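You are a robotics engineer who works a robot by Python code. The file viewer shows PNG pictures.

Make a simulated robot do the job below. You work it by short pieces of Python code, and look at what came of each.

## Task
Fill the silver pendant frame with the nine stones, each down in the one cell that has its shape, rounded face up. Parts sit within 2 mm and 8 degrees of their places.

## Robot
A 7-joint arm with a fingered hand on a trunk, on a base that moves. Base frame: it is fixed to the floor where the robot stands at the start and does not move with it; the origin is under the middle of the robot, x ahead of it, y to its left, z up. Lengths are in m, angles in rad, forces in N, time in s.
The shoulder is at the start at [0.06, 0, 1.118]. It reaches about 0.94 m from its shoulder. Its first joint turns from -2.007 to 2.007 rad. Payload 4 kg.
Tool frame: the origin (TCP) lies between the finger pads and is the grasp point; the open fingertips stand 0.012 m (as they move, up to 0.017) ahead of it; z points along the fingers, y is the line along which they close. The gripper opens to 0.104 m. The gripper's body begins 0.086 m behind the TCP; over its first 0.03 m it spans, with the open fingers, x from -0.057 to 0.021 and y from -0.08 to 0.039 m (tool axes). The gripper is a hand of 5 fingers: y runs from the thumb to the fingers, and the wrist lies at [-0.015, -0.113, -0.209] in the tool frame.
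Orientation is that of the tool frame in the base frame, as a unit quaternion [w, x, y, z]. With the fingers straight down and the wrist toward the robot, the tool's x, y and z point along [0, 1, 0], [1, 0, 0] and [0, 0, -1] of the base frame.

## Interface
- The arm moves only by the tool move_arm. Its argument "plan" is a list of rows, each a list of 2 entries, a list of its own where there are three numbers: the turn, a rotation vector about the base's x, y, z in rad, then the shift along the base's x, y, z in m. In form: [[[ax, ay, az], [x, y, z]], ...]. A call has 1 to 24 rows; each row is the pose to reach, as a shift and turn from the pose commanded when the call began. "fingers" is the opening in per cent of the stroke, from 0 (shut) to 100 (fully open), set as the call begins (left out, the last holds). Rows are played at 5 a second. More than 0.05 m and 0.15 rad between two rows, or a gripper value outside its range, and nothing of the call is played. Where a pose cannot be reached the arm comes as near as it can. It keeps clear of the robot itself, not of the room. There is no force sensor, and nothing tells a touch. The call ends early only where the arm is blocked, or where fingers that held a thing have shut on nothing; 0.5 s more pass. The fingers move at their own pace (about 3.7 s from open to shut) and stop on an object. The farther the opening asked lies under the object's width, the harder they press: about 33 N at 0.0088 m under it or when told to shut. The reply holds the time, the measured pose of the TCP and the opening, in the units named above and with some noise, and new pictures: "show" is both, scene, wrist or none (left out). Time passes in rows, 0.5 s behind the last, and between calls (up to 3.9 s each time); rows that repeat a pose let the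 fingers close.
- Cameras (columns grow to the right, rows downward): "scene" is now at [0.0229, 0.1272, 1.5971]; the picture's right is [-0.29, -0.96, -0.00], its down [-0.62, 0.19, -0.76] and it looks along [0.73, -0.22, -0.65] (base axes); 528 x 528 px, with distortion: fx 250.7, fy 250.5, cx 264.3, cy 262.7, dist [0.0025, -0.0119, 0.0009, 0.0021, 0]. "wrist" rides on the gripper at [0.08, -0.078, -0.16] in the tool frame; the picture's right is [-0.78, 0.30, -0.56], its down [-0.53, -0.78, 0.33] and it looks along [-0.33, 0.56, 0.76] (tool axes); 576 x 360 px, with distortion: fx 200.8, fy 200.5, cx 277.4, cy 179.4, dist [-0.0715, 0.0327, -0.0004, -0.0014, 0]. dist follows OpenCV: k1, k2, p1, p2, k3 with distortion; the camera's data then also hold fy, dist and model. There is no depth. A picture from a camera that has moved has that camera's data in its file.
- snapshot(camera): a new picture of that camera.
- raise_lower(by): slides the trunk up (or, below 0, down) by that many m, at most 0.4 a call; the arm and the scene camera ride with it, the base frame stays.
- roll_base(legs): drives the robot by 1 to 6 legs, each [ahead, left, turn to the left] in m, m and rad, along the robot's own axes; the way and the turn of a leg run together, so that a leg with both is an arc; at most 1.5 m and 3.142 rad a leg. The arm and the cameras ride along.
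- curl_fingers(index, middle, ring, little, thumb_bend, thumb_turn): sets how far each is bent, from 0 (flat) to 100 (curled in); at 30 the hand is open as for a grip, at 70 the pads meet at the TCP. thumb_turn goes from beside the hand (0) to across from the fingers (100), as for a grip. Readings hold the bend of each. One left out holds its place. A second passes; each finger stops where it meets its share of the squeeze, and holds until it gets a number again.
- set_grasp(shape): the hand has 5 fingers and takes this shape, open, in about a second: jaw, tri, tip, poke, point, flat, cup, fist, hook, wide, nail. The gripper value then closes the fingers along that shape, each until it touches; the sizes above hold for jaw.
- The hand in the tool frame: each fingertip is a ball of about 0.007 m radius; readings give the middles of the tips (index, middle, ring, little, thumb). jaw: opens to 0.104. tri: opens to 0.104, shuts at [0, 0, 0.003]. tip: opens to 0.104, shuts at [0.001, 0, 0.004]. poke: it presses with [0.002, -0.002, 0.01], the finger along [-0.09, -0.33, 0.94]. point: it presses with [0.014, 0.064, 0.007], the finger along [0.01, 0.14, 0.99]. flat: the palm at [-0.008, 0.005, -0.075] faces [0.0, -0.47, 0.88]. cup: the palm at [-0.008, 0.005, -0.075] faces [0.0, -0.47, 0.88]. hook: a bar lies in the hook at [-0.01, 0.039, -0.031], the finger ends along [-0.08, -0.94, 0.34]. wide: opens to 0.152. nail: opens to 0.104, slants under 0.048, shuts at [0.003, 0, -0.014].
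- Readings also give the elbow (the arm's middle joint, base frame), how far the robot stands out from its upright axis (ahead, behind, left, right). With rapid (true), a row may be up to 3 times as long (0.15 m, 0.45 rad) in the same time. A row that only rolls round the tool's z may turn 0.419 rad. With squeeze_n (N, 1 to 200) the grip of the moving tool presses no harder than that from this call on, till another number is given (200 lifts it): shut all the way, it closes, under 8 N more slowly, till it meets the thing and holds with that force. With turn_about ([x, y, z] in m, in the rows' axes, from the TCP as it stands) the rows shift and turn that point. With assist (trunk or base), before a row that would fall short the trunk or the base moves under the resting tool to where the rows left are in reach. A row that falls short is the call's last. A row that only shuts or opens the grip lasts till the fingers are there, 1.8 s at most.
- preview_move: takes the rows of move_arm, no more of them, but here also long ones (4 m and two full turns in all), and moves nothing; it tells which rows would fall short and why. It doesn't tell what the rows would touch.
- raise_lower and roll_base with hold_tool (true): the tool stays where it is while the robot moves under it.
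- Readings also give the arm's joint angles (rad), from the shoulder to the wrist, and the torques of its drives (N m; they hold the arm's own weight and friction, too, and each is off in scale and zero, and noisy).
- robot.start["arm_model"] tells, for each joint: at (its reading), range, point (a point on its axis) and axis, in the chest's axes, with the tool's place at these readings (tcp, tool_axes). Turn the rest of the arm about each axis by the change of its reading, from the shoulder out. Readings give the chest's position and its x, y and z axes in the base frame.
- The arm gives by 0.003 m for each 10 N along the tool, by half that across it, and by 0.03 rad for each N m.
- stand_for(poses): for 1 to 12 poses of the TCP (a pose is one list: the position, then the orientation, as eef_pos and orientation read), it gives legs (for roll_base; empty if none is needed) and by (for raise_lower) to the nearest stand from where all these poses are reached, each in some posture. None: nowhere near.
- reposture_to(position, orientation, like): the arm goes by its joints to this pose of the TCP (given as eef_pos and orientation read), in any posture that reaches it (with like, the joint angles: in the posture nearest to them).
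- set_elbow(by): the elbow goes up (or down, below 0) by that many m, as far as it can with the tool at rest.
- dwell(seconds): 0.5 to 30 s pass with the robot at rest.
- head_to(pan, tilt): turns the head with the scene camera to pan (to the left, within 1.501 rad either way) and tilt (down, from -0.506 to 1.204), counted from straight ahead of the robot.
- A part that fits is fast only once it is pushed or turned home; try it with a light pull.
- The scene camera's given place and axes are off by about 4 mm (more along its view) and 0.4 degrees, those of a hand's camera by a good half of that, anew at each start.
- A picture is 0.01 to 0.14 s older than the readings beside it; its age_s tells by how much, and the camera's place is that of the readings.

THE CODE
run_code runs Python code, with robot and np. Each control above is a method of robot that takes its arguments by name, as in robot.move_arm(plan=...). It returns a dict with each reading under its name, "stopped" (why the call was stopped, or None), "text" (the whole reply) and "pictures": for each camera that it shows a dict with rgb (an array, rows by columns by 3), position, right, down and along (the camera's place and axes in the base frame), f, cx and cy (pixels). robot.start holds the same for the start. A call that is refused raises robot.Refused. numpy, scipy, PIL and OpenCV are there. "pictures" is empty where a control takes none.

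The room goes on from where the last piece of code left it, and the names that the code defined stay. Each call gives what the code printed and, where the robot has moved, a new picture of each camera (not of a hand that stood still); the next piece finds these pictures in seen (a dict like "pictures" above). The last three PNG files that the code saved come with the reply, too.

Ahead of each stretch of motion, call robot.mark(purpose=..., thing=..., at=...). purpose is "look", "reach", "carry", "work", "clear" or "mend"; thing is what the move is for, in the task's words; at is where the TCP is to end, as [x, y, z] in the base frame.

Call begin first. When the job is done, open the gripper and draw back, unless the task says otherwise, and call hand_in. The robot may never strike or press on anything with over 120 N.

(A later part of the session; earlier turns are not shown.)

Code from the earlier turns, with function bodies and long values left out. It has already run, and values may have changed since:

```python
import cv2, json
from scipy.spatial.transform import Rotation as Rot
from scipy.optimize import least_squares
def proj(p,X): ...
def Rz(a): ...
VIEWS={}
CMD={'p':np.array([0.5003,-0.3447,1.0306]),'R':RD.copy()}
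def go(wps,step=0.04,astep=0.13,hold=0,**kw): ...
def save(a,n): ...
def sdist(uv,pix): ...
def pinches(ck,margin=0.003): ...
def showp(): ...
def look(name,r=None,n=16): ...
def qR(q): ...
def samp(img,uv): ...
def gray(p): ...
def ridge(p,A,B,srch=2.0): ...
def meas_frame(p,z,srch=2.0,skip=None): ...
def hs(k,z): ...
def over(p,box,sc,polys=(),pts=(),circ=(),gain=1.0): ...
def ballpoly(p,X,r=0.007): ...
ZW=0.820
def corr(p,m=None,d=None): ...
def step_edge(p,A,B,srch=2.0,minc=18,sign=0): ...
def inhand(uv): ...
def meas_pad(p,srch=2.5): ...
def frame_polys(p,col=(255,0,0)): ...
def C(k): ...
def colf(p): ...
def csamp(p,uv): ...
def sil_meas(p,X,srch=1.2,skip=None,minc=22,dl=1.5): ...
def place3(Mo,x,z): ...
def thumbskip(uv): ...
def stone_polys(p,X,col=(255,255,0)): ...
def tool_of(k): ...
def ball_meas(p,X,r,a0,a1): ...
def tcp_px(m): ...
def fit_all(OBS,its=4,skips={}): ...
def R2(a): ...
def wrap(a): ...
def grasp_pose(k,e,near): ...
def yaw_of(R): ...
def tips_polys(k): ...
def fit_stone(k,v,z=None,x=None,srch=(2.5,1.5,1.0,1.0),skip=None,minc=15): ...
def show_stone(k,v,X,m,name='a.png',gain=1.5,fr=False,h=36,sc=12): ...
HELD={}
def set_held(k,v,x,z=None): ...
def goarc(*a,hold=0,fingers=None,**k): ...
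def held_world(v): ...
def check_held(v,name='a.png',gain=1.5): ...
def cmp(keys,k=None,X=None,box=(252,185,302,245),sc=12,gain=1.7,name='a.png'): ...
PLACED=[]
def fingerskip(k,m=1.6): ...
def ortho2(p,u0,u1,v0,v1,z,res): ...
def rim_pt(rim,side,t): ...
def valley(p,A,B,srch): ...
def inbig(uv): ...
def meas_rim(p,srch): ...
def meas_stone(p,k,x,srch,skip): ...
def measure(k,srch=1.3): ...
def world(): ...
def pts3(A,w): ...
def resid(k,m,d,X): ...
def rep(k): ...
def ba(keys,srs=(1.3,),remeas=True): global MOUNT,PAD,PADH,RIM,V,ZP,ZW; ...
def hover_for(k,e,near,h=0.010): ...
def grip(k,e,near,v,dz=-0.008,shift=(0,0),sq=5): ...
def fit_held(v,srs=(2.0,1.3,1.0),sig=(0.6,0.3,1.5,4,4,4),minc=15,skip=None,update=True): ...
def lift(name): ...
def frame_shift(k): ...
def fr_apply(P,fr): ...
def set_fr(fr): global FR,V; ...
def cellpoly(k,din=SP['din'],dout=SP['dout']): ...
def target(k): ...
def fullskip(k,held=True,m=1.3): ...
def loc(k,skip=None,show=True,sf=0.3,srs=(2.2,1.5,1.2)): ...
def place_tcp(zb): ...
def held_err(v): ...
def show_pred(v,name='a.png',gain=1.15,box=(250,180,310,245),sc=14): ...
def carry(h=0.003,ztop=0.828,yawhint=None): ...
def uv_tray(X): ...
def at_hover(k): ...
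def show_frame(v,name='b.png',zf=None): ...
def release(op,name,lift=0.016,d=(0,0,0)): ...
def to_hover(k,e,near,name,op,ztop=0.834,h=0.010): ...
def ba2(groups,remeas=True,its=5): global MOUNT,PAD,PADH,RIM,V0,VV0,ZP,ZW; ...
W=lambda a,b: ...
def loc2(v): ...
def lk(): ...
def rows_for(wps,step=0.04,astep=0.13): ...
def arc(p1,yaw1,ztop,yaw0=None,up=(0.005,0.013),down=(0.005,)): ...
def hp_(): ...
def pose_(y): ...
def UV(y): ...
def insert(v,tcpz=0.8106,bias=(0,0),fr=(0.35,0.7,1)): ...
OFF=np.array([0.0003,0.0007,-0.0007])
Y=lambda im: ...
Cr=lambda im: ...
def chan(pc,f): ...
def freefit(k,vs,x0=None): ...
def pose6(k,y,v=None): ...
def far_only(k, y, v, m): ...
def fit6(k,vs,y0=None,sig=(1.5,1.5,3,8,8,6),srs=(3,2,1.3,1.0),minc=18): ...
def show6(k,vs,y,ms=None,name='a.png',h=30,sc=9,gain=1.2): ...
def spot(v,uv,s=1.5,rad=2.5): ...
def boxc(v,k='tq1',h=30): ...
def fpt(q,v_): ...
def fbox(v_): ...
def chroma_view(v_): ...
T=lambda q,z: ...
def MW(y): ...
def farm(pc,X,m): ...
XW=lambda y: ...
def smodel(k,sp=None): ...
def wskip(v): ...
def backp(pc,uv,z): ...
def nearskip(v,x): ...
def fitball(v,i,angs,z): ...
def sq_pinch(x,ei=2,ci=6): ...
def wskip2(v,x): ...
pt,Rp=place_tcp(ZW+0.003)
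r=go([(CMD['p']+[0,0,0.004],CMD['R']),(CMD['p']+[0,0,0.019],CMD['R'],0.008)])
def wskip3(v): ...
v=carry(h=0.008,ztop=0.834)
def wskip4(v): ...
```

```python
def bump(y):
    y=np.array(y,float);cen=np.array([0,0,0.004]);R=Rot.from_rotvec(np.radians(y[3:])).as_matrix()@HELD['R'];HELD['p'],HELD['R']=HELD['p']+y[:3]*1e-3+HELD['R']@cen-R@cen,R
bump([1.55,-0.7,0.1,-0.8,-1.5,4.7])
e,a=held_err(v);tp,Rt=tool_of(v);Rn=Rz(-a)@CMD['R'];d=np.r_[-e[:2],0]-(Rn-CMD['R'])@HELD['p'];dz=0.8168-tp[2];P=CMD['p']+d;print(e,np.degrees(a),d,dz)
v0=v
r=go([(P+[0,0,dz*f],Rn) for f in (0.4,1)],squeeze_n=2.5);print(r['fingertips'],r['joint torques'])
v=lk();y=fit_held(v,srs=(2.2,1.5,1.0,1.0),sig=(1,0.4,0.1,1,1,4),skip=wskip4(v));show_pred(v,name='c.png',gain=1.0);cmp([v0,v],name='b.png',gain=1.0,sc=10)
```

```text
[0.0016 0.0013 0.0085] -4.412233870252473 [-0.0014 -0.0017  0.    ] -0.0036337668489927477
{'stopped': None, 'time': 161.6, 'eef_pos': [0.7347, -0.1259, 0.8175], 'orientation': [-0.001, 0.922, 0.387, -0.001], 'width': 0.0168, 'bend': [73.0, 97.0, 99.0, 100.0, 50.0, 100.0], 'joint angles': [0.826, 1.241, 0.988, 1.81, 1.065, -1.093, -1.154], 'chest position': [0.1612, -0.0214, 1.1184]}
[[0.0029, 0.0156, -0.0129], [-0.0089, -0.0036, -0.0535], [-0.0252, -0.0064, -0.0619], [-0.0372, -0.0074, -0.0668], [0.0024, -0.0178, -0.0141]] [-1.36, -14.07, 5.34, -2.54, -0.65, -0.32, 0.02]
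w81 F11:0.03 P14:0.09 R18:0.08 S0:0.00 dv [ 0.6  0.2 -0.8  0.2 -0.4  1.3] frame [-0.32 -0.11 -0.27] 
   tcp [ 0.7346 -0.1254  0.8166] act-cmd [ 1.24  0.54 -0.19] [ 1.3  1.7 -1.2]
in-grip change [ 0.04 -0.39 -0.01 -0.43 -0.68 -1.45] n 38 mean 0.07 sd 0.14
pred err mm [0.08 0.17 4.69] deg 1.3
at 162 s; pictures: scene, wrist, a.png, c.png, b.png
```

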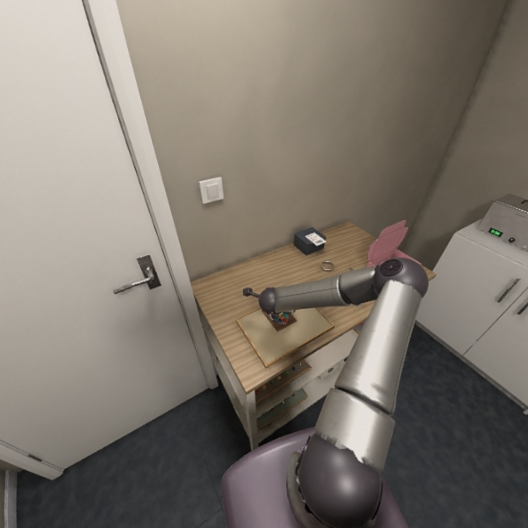

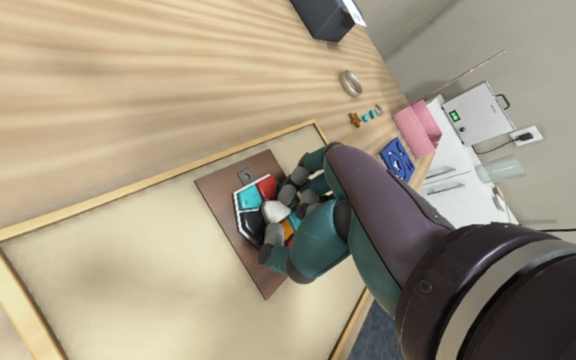

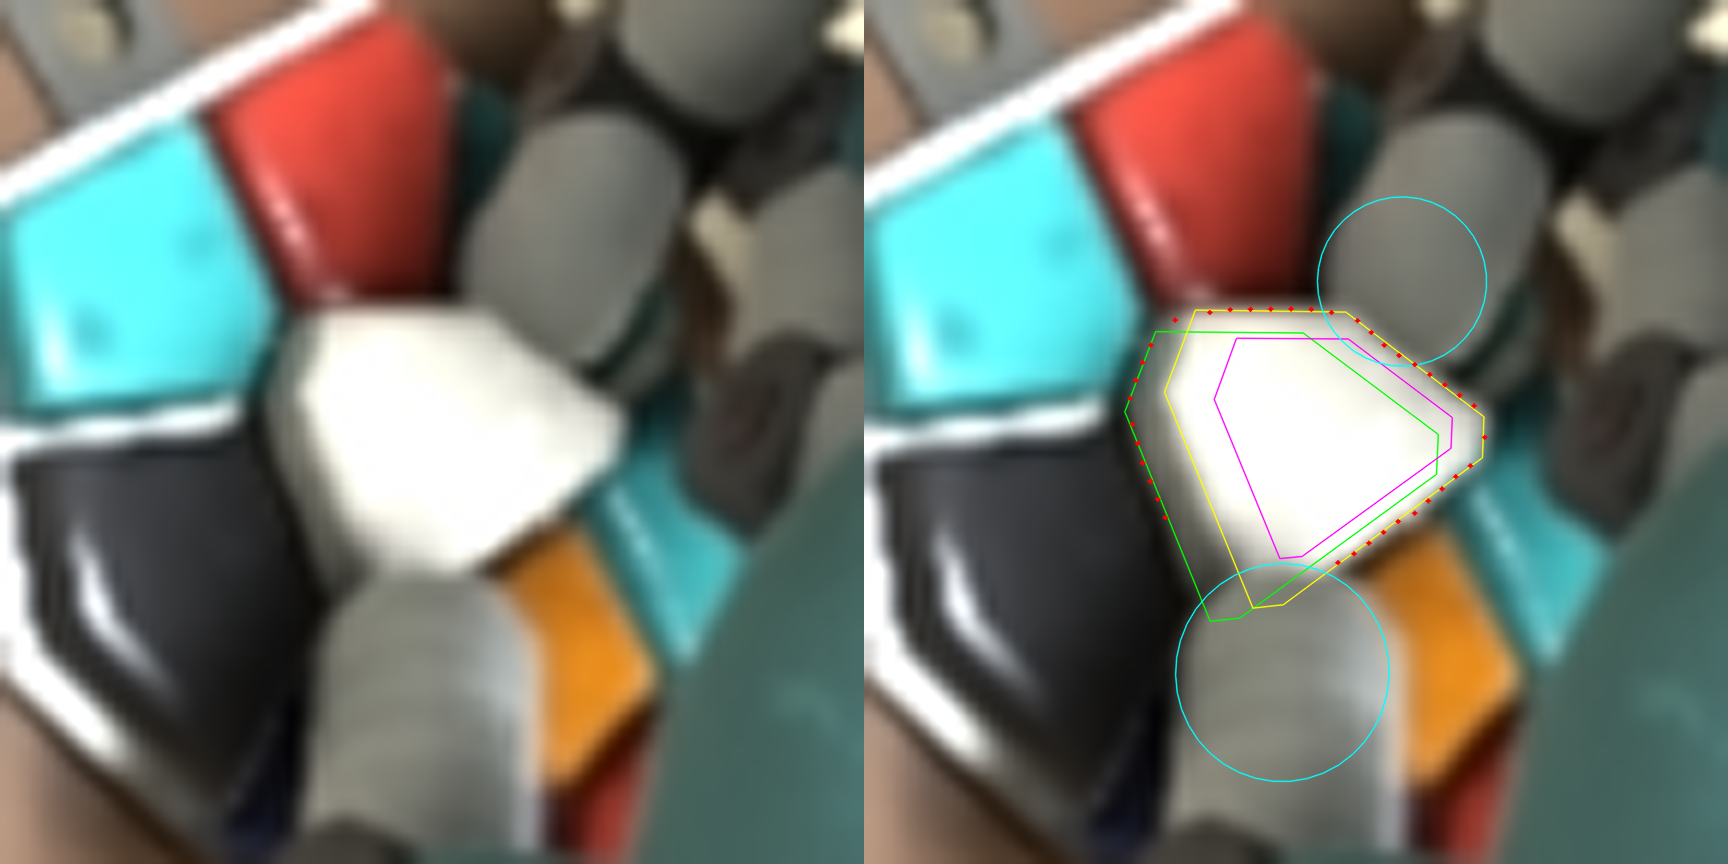

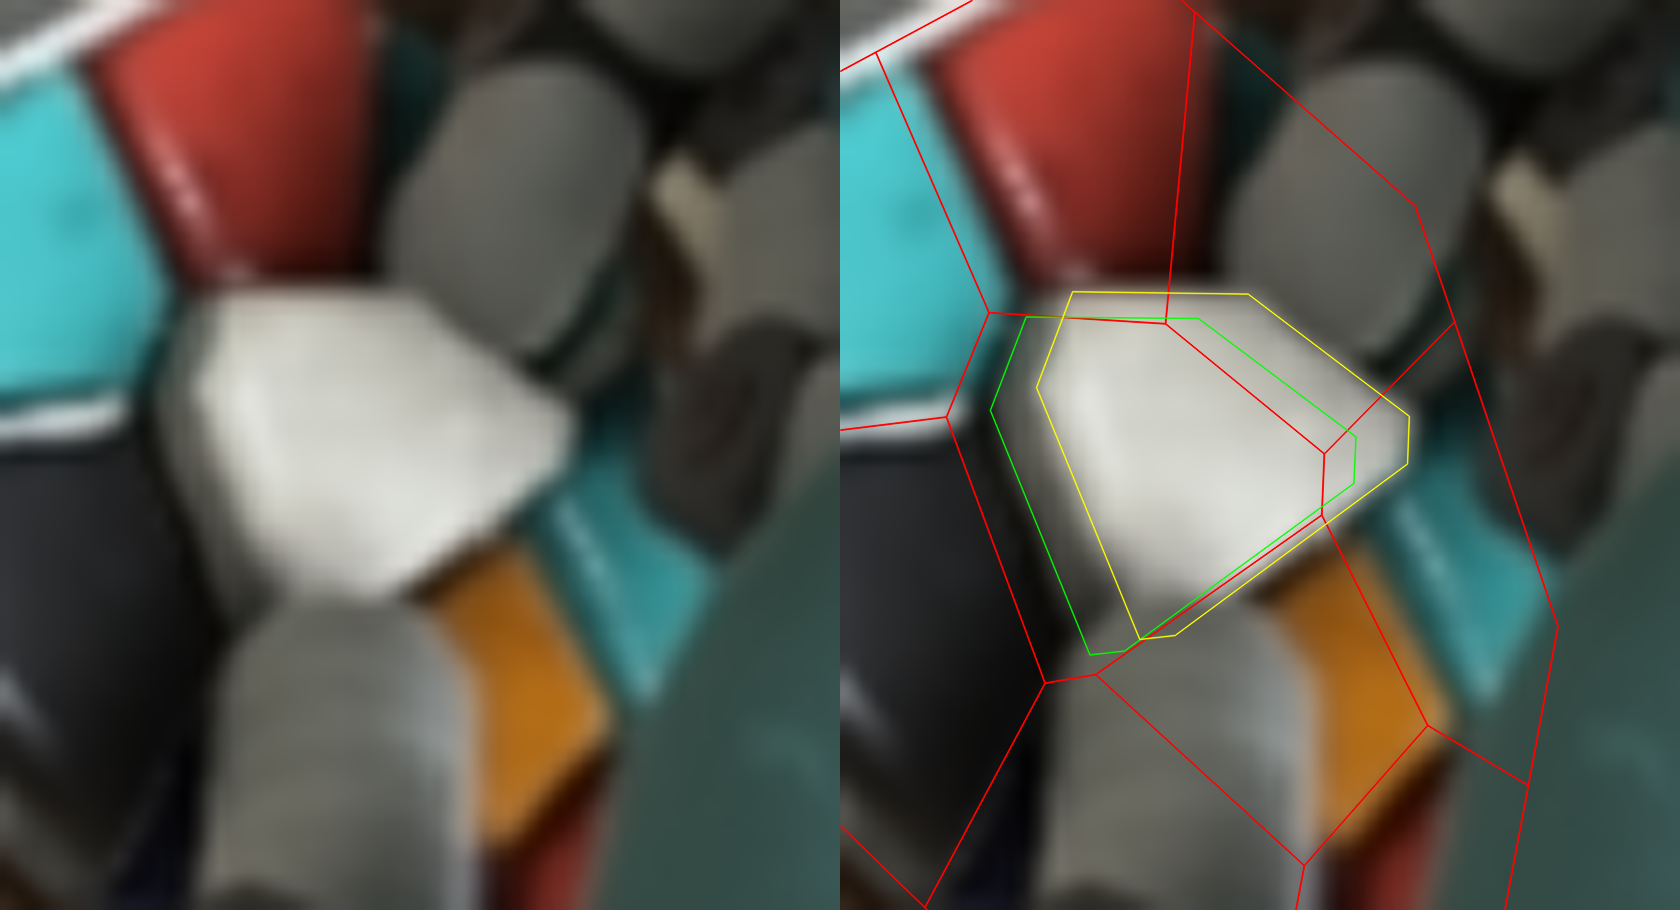

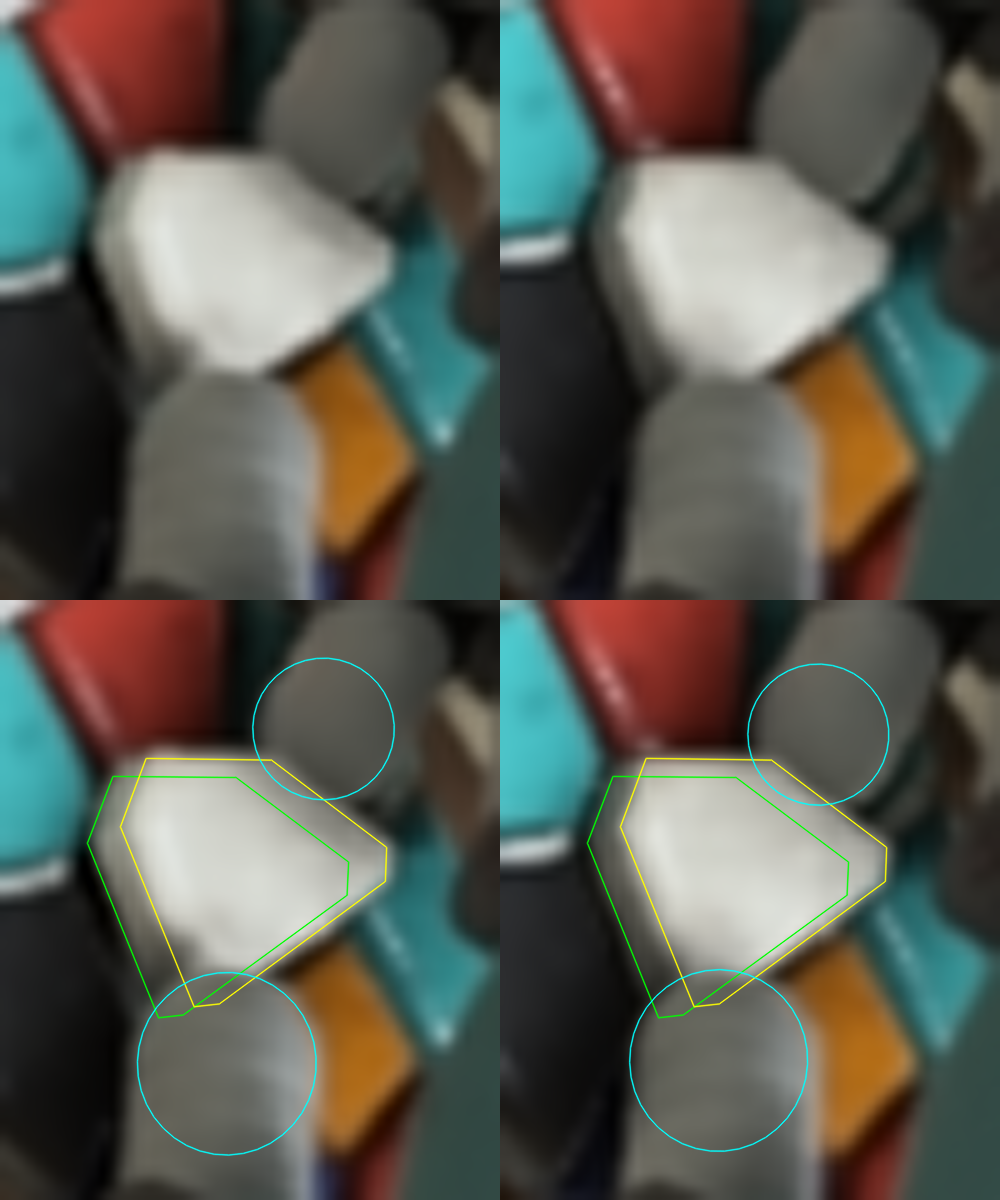

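```python
v0=v;Rn=Rz(np.radians(-1.8))@CMD['R'];P=CMD['p']+np.array([0.0001,0.0,-0.0006])-(Rn-CMD['R'])@HELD['p']
r=go([(P,Rn)]);print(r['fingertips'],r['joint torques'])
v=lk();y=fit_held(v,srs=(1.5,1.0,1.0),sig=(1,0.4,0.1,1,1,4),skip=wskip4(v));show_pred(v,name='c.png',gain=1.0)
p_,R_=held_world(v);print('tilt',np.degrees(R_[:2,2]))
```

```text
{'stopped': None, 'time': 162.2, 'eef_pos': [0.7347, -0.1256, 0.8175], 'orientation': [0.0, 0.927, 0.375, -0.001], 'width': 0.0168, 'bend': [73.0, 97.0, 99.0, 100.0, 50.0, 100.0], 'joint angles': [0.819, 1.243, 0.988, 1.805, 1.073, -1.11, -1.134], 'chest position': [0.1612, -0.0213, 1.1184]}
[[0.0029, 0.0156, -0.0129], [-0.0082, -0.0026, -0.0532], [-0.0252, -0.0057, -0.0612], [-0.0355, -0.007, -0.0657], [0.0024, -0.0178, -0.0141]] [-1.64, -14.12, 5.71, -2.4, -0.34, -0.49, -0.03]
w82 F11:0.02 P14:0.07 R16:0.07 S0:0.00 dv [ 0.2 -0.6 -0.4  0.2 -0.1 -0.8] frame [-0.31 -0.11 -0.18] 
   tcp [ 0.7346 -0.1252  0.8166] act-cmd [1.21 0.68 0.39] [1.8 1.9 5.3]
in-grip change [-0.23  0.03 -0.02 -0.38 -0.8   0.7 ] n 38 mean 0.06 sd 0.24
pred err mm [-0.06  0.1   4.7 ] deg -0.9
tilt [1.2626 4.573 ]
at 162 s; pictures: scene, wrist, a.png, c.png
```

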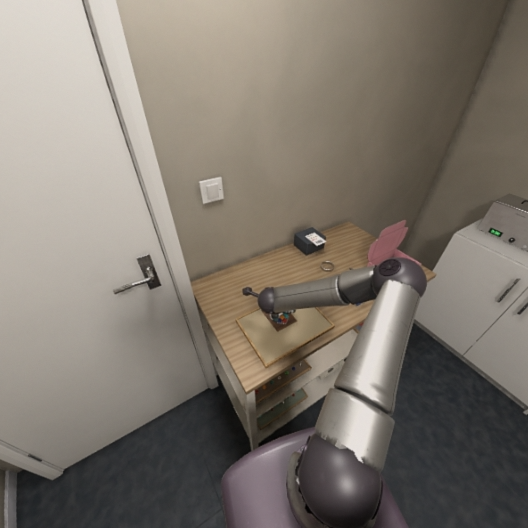

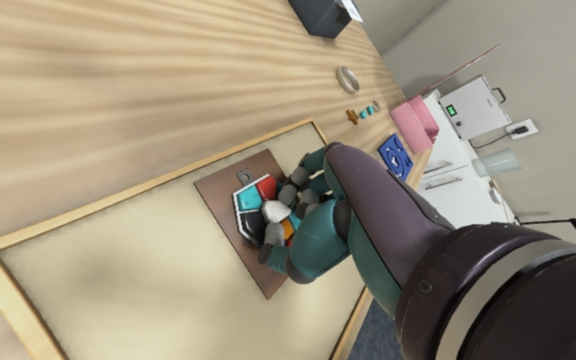

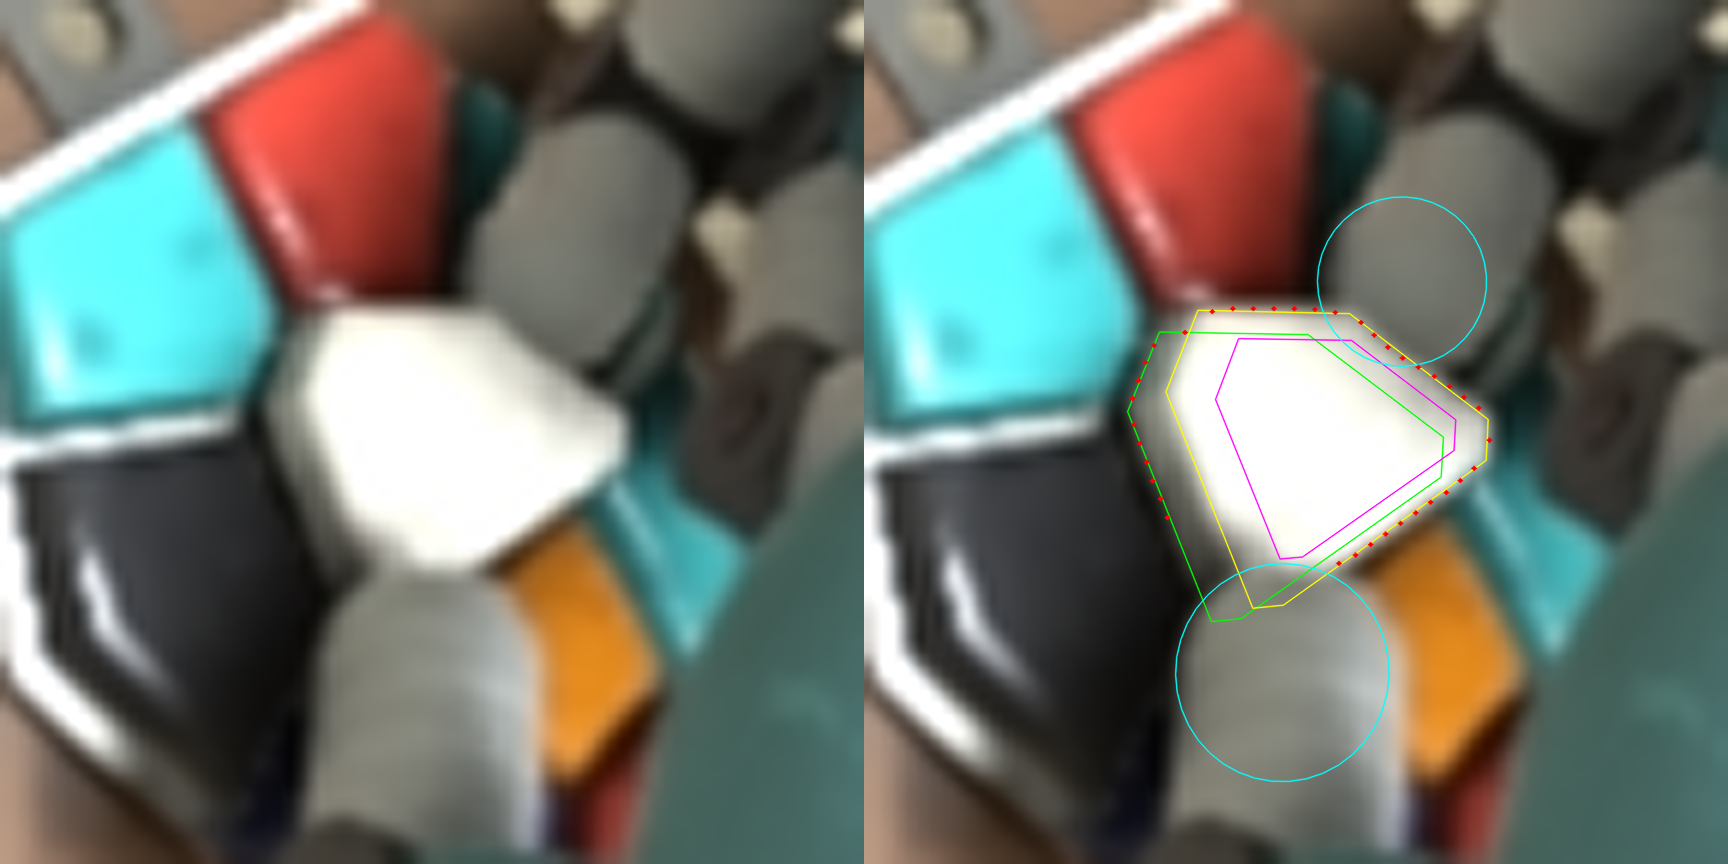

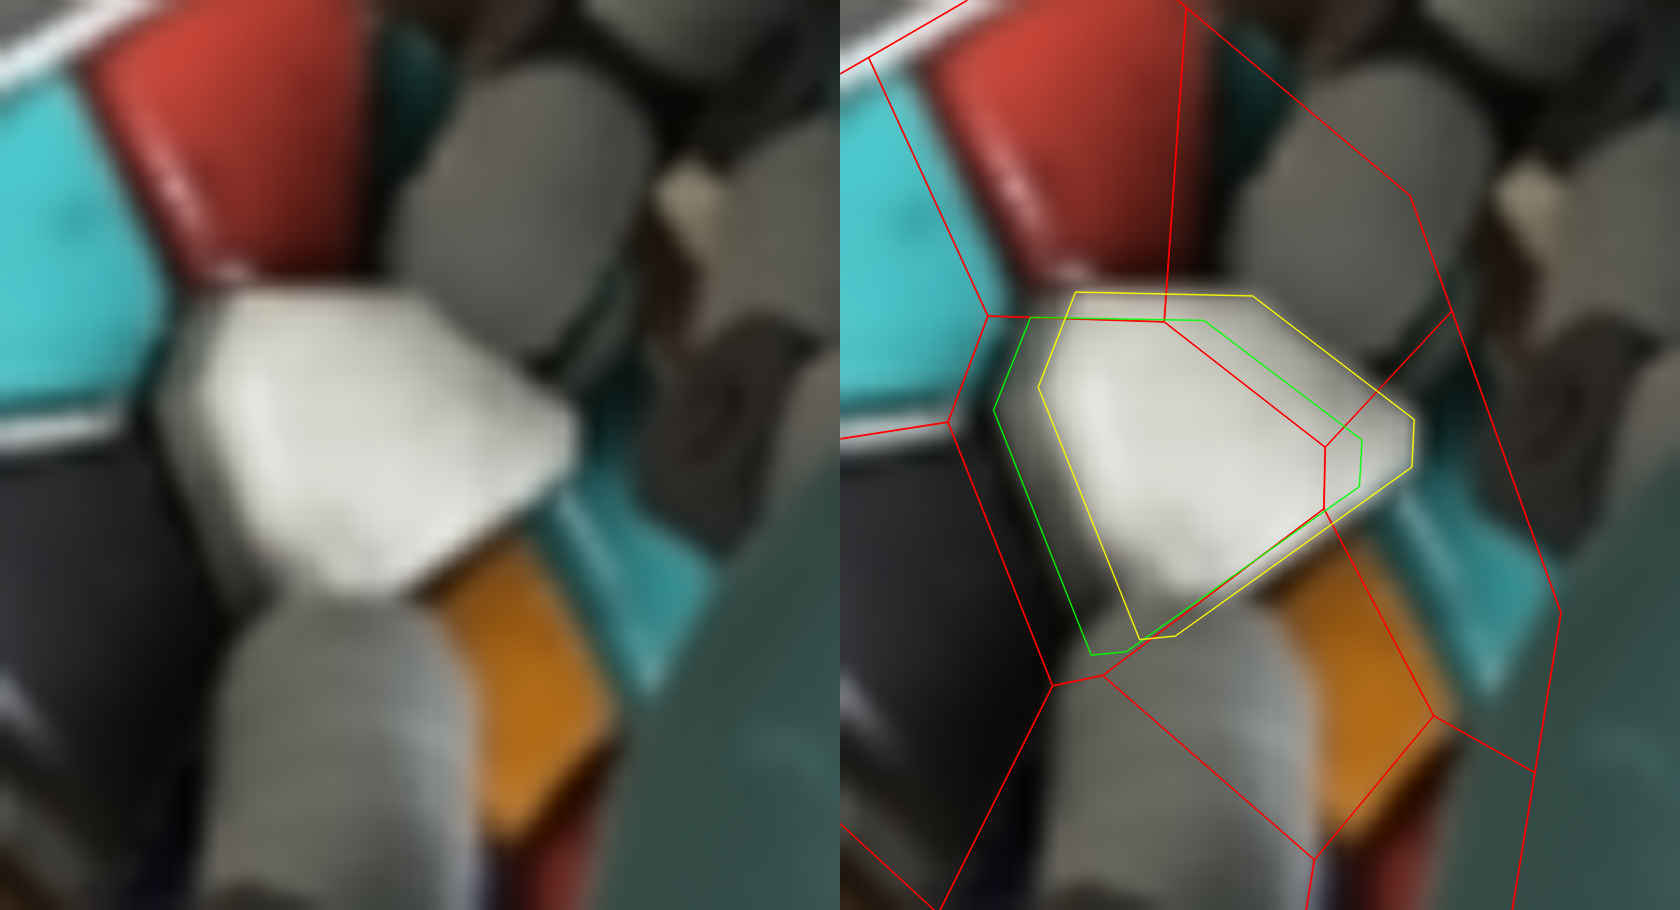

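```python
P,R=CMD['p'].copy(),CMD['R']
robot.mark(purpose='clear',thing='white stone',at=(P+[0,0,0.022]).tolist())
r=go([(P+[0,0,z],R) for z in (0.0,0.0005,0.004,0.012,0.022)],fingers=30);PLACED.append('white');HELD['k']=None
print(r['fingertips'])
v=lk();show_frame(v,'c.png')
```

```text
{'stopped': None, 'time': 164.4, 'eef_pos': [0.7333, -0.127, 0.8384], 'orientation': [-0.001, 0.927, 0.375, -0.001], 'width': 0.0327, 'bend': [70.0, 93.0, 95.0, 96.0, 49.0, 100.0], 'joint angles': [0.838, 1.204, 1.026, 1.822, 1.119, -1.122, -1.168], 'chest position': [0.1627, -0.0207, 1.1189]}
[[0.0024, 0.0232, -0.0144], [-0.0091, -0.0041, -0.0462], [-0.0249, -0.0075, -0.0557], [-0.0363, -0.008, -0.0617], [0.002, -0.0232, -0.0155]]
w83 F13:0.05 P14:0.06 R19:0.10 S0:0.00 dv [ 0.5 -0.8 -0.5  0.1 -0.2 -0.2] frame [-0.25 -0.14 -0.18] 
   tcp [ 0.7339 -0.1252  0.8373] act-cmd [ 0.56  0.63 -0.97] [3.1 3.3 5.5]
at 164 s; pictures: scene, wrist, c.png
```

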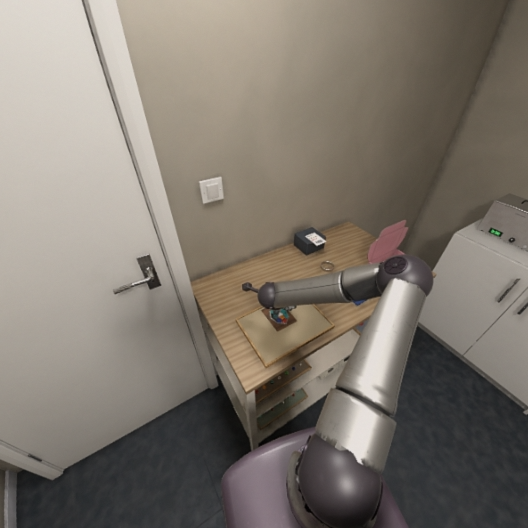

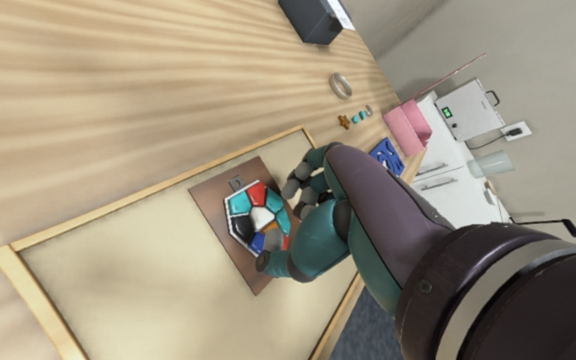

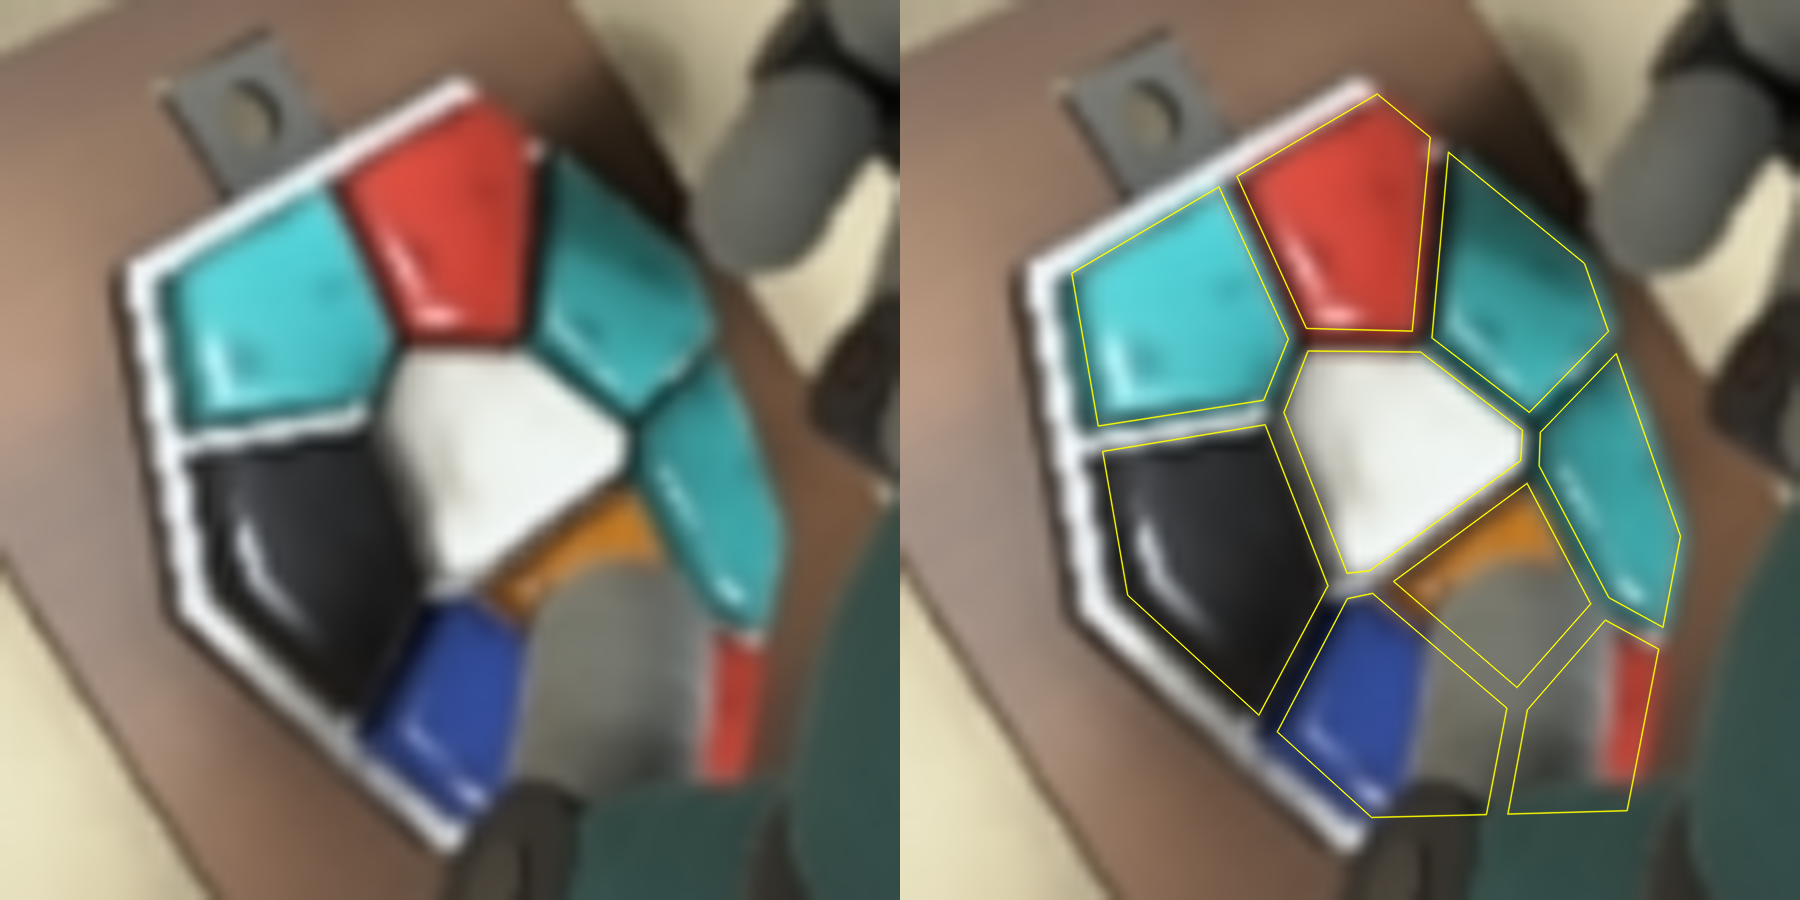

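```python
P,R=CMD['p'].copy(),CMD['R'];E=np.array([0.725,-0.245,0.895])
robot.mark(purpose='clear',thing='silver pendant frame',at=E.tolist())
wps=[(P+(E-P)*np.array([f,f,g]),R) for f,g in ((.05,.25),(.22,.55),(.48,.8),(.75,.94),(.93,.99),(1,1))]
r=go(wps,step=0.049,fingers=70);print(r['fingertips'])
v=lk();show_frame(v,'c.png')
```

```text
{'stopped': None, 'time': 166.0, 'eef_pos': [0.7253, -0.2472, 0.8947], 'orientation': [-0.001, 0.927, 0.375, -0.001], 'width': 0.0732, 'bend': [41.0, 93.0, 95.0, 96.0, 42.0, 100.0], 'joint angles': [1.108, 1.084, 1.077, 1.772, 1.255, -0.948, -1.492], 'chest position': [0.1623, -0.0212, 1.1194]}
[[0.0002, 0.0431, 0.004], [-0.0091, -0.0041, -0.0462], [-0.0249, -0.0075, -0.0557], [-0.0363, -0.008, -0.0617], [-0.0001, -0.0432, 0.0032]]
w84 F28:0.13 P21:0.06 R16:0.11 S0:0.00 dv [ 0.5  0.9 -0.2 -0.1  0.2 -0.6] frame [-0.43 -0.24 -0.3 ] 
   tcp [ 0.7261 -0.2452  0.8943] act-cmd [ 1.13 -0.18 -0.73] [1.5 2.8 6.1]
at 166 s; pictures: scene, wrist, c.png
```

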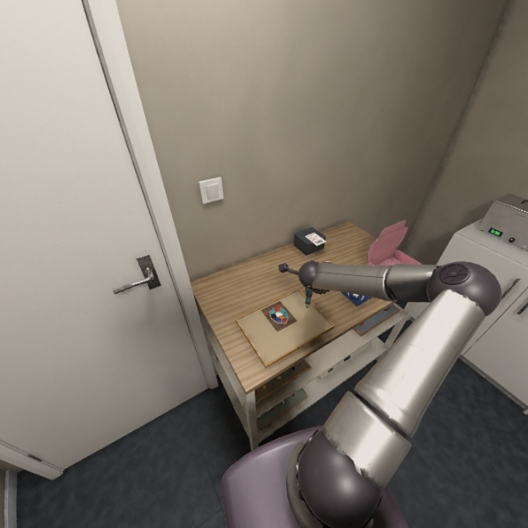

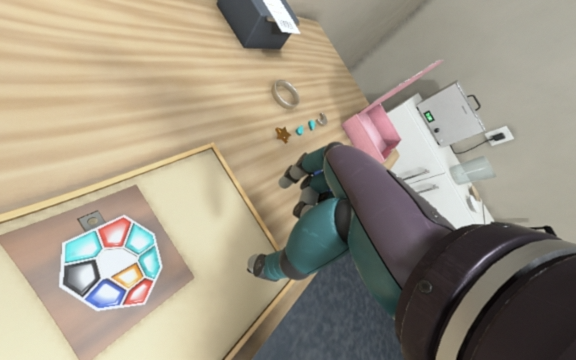

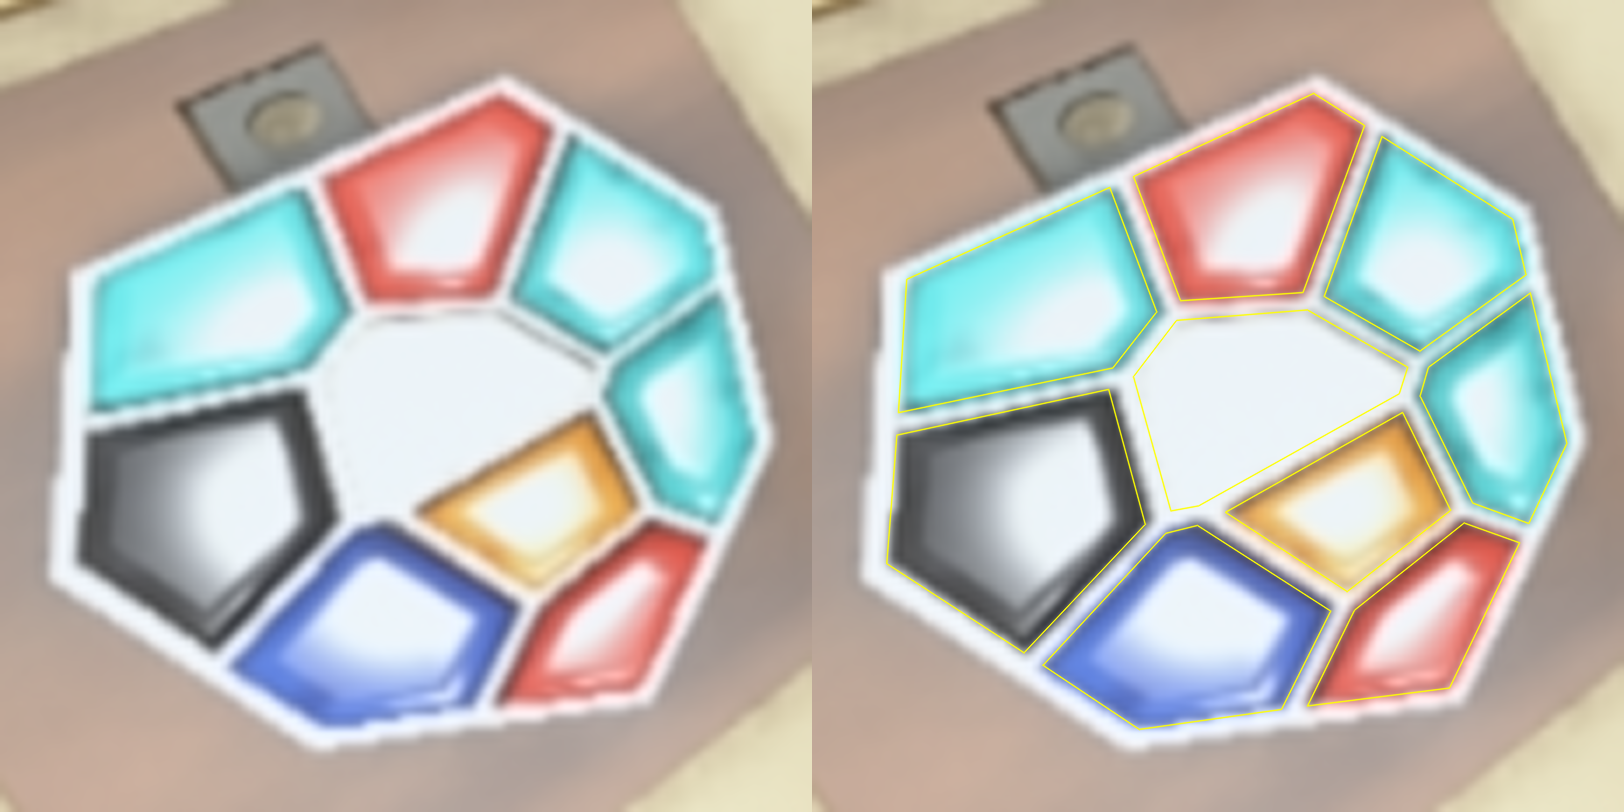

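```python
pc=C('w84');c=proj(pc,pose6('white',np.zeros(6),'w84')).mean(0).astype(int);box=(c[0]-32,c[1]-25,c[0]+32,c[1]+25)
im=pc['img'];top=np.percentile(im[box[1]:box[3],box[0]:box[2]]@[.3,.59,.11],80)
q=chan(pc,lambda im:230+(im@[.3,.59,.11]-top)*8)
a=np.hstack([over(q,box,13),over(q,box,13,frame_polys(pc)+stone_polys(pc,pose6('white',np.zeros(6),'w84'))[1:2])])
pc=C('w83');c=proj(pc,pose6('white',np.zeros(6),'w83')).mean(0).astype(int);box=(c[0]-16,c[1]-16,c[0]+16,c[1]+16)
b=np.hstack([over(pc,box,26,stone_polys(pc,pose6('white',np.array(y_),'w83'))[1:2],gain=.95) for y_ in ([-0.3,0,0,0,0,0.],[-1.0,0,1.6,-1.5,7,0])])
save(np.vstack([a,b]),'a.png')
k='white';m=far_only(k,np.zeros(6),'w83',sil_meas(pc,pose6(k,np.zeros(6),'w83'),1.2,None,18))
for zt_ in ([0,0,0],[1.6,-1.5,7],[2.6,0,0],[1.3,6,0]):
    R=least_squares(lambda u:sdist(proj(pc,pose6(k,np.r_[u[:2],zt_,u[2]],'w83')),m)-0.07,np.zeros(3),loss='soft_l1',f_scale=.3);print(zt_,R.x.round(2),len(m),'rms %.2f'%np.sqrt((R.fun**2).mean()))
print(C('w84')['position'],C('w83')['position'])
```

```text
[0, 0, 0] [-0.36 -0.28 -0.05] 25 rms 0.11
[1.6, -1.5, 7] [-0.95  0.66 -0.79] 25 rms 0.20
[2.6, 0, 0] [-0.34  1.61  0.26] 25 rms 0.09
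[1.3, 6, 0] [-0.35  0.63  0.37] 25 rms 0.16
[ 0.7294 -0.1349  1.0529] [ 0.7373 -0.0152  0.996 ]
at 166 s; pictures: a.png
```

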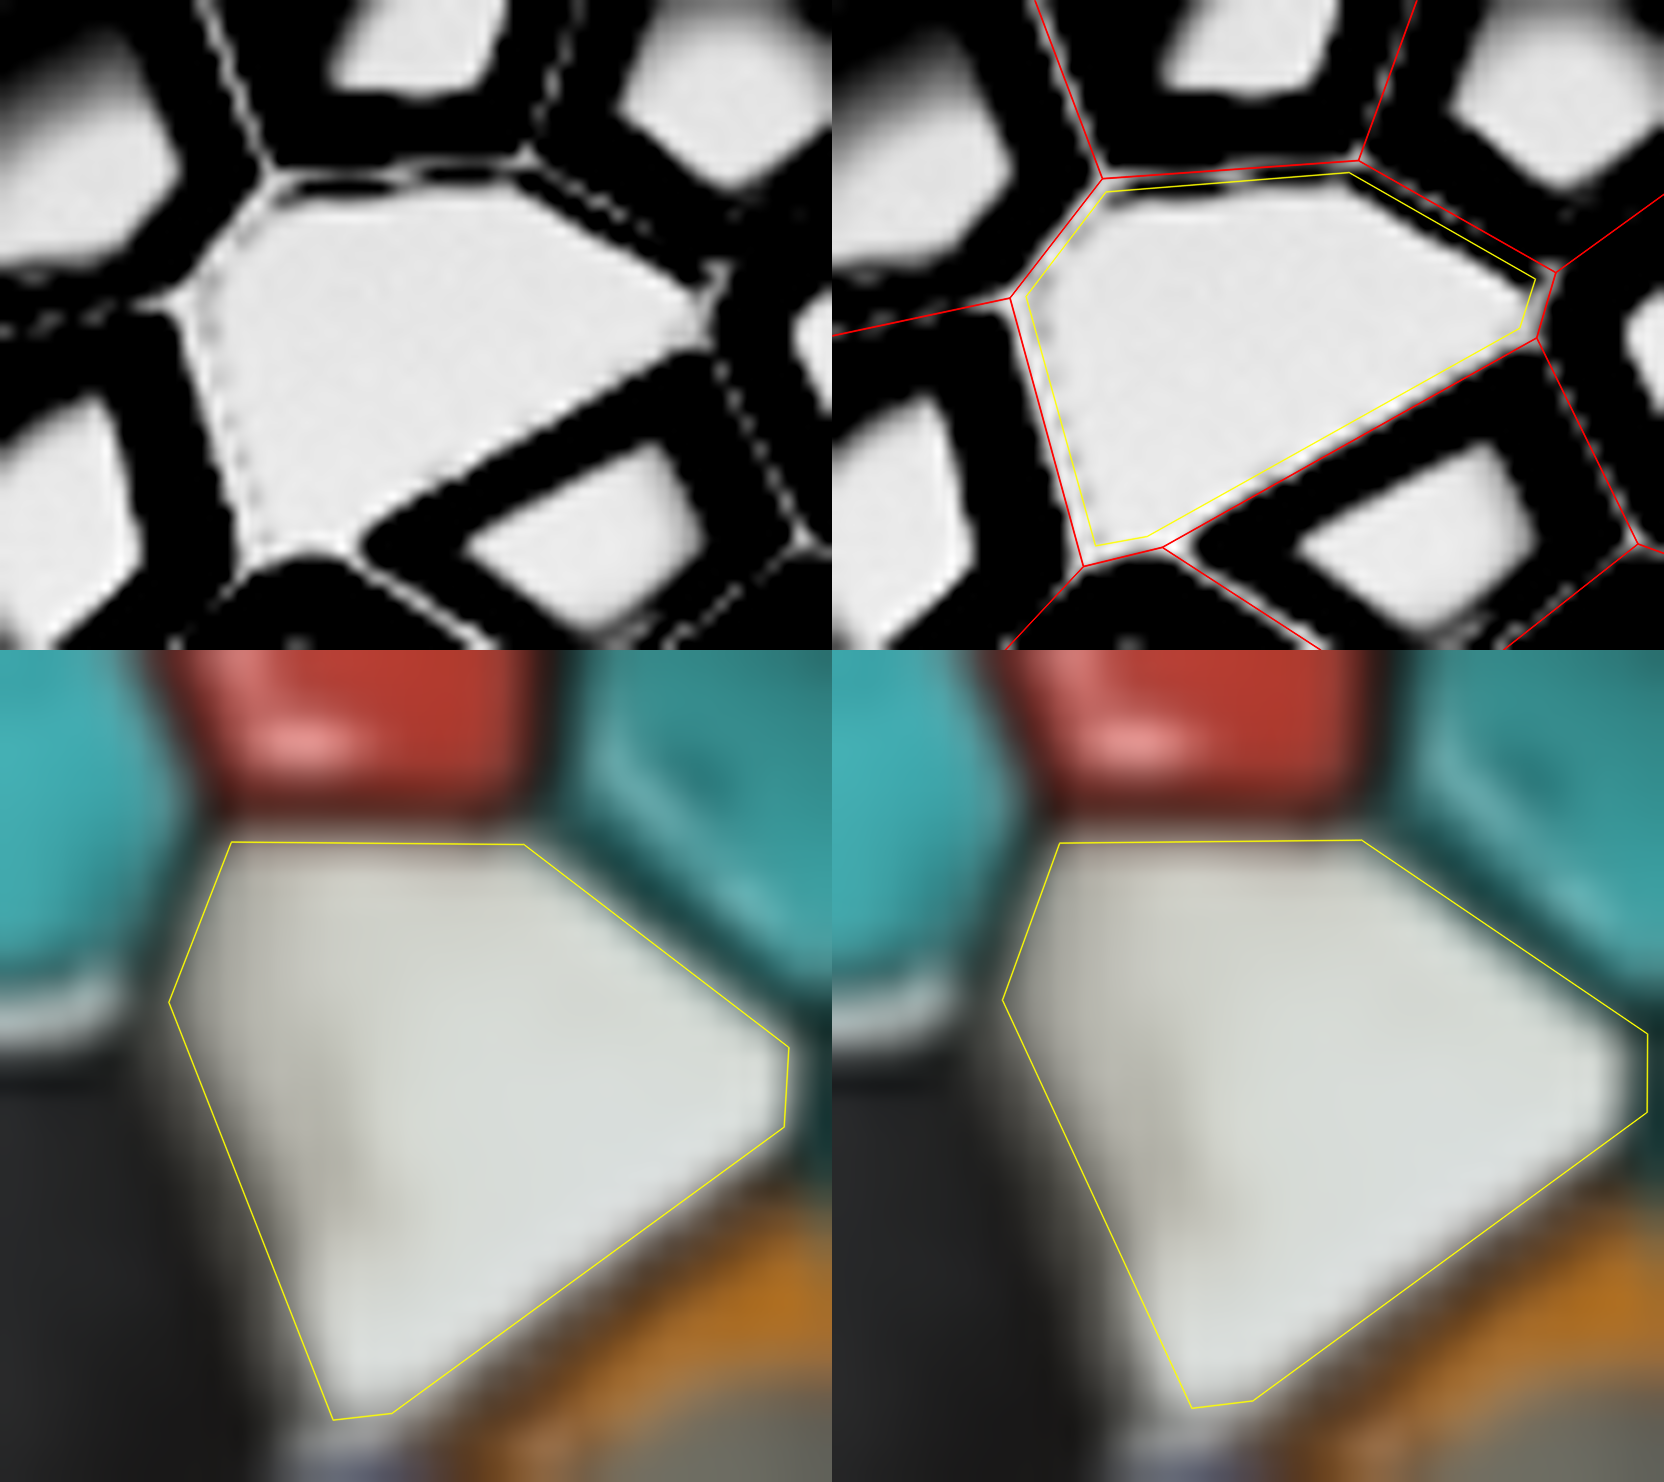

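```python
CH={'tq':lambda im:im[...,1]-im[...,0],'re':lambda im:im[...,0]-im[...,1]-(im[...,1]-im[...,2])*.9,'bl':lambda im:im[...,2]-im[...,1],'or':lambda im:im[...,1]-im[...,2]}
for k in ('tq1','tq2','tq3','red1','red2','blue','orange'):
    vs=['w72','w75','w83','w84']+(['w64','w66'] if k not in('tq1','red1') else []);cs={}
    for v_ in vs:
        q=dict(C(v_));c=np.clip(CH[k[:2]](VIEWS[v_]['img'].astype(float)),0,None)*1.2;q['img']=np.repeat(c[...,None],3,2);q.pop('cf',None);cs[v_]=q
    y=np.zeros(6);sig=np.array([1.5,1.5,3,4,4,6])
    for sr in (2.0,1.3,1.1):
        ms={v_:far_only(k,y,v_,sil_meas(cs[v_],pose6(k,y,v_),sr,fingerskip(v_),15)) for v_ in vs};vv=[v_ for v_ in vs if len(ms[v_])]
        R=least_squares(lambda y:np.concatenate([sdist(proj(cs[v_],pose6(k,y,v_)),ms[v_])/.4 for v_ in vv]+[y/sig]),y,loss='soft_l1');y=R.x
    e=R.fun[:-6]*.4;print(k,y.round(2),'n',len(e),'mean %.2f sd %.2f'%(e.mean(),e.std()))
s0=robot.start['pictures']['scene']['rgb'];s1=robot.snapshot(camera='scene')['pictures']['scene']['rgb']
save(np.hstack([cv2.resize(s0[170:400,170:440],None,fx=3,fy=3,interpolation=cv2.INTER_CUBIC),cv2.resize(s1[190:420,180:450],None,fx=3,fy=3,interpolation=cv2.INTER_CUBIC)]),'a.png')
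```

```text
tq1 [ 0.   -0.18  0.38  1.82 -1.   -0.02] n 61 mean -0.01 sd 0.11
tq2 [-0.11 -0.81  0.18 -6.63 -0.72 -0.63] n 342 mean -0.06 sd 0.26
tq3 [-0.3  -0.37 -0.35 -3.61  1.33 -0.06] n 222 mean 0.00 sd 0.30
red1 [-0.59  0.19  1.19  0.43  2.32  0.53] n 63 mean 0.01 sd 0.13
red2 [ 0.08  0.06  0.23  0.27 -3.71  0.31] n 147 mean 0.02 sd 0.22
blue [ 0.19  0.09  0.25 -0.98 -1.62  0.86] n 179 mean -0.03 sd 0.22
orange [ 0.26  0.07  0.11 -1.47 -0.46  0.02] n 191 mean -0.11 sd 0.33
at 166 s; pictures: a.png
```

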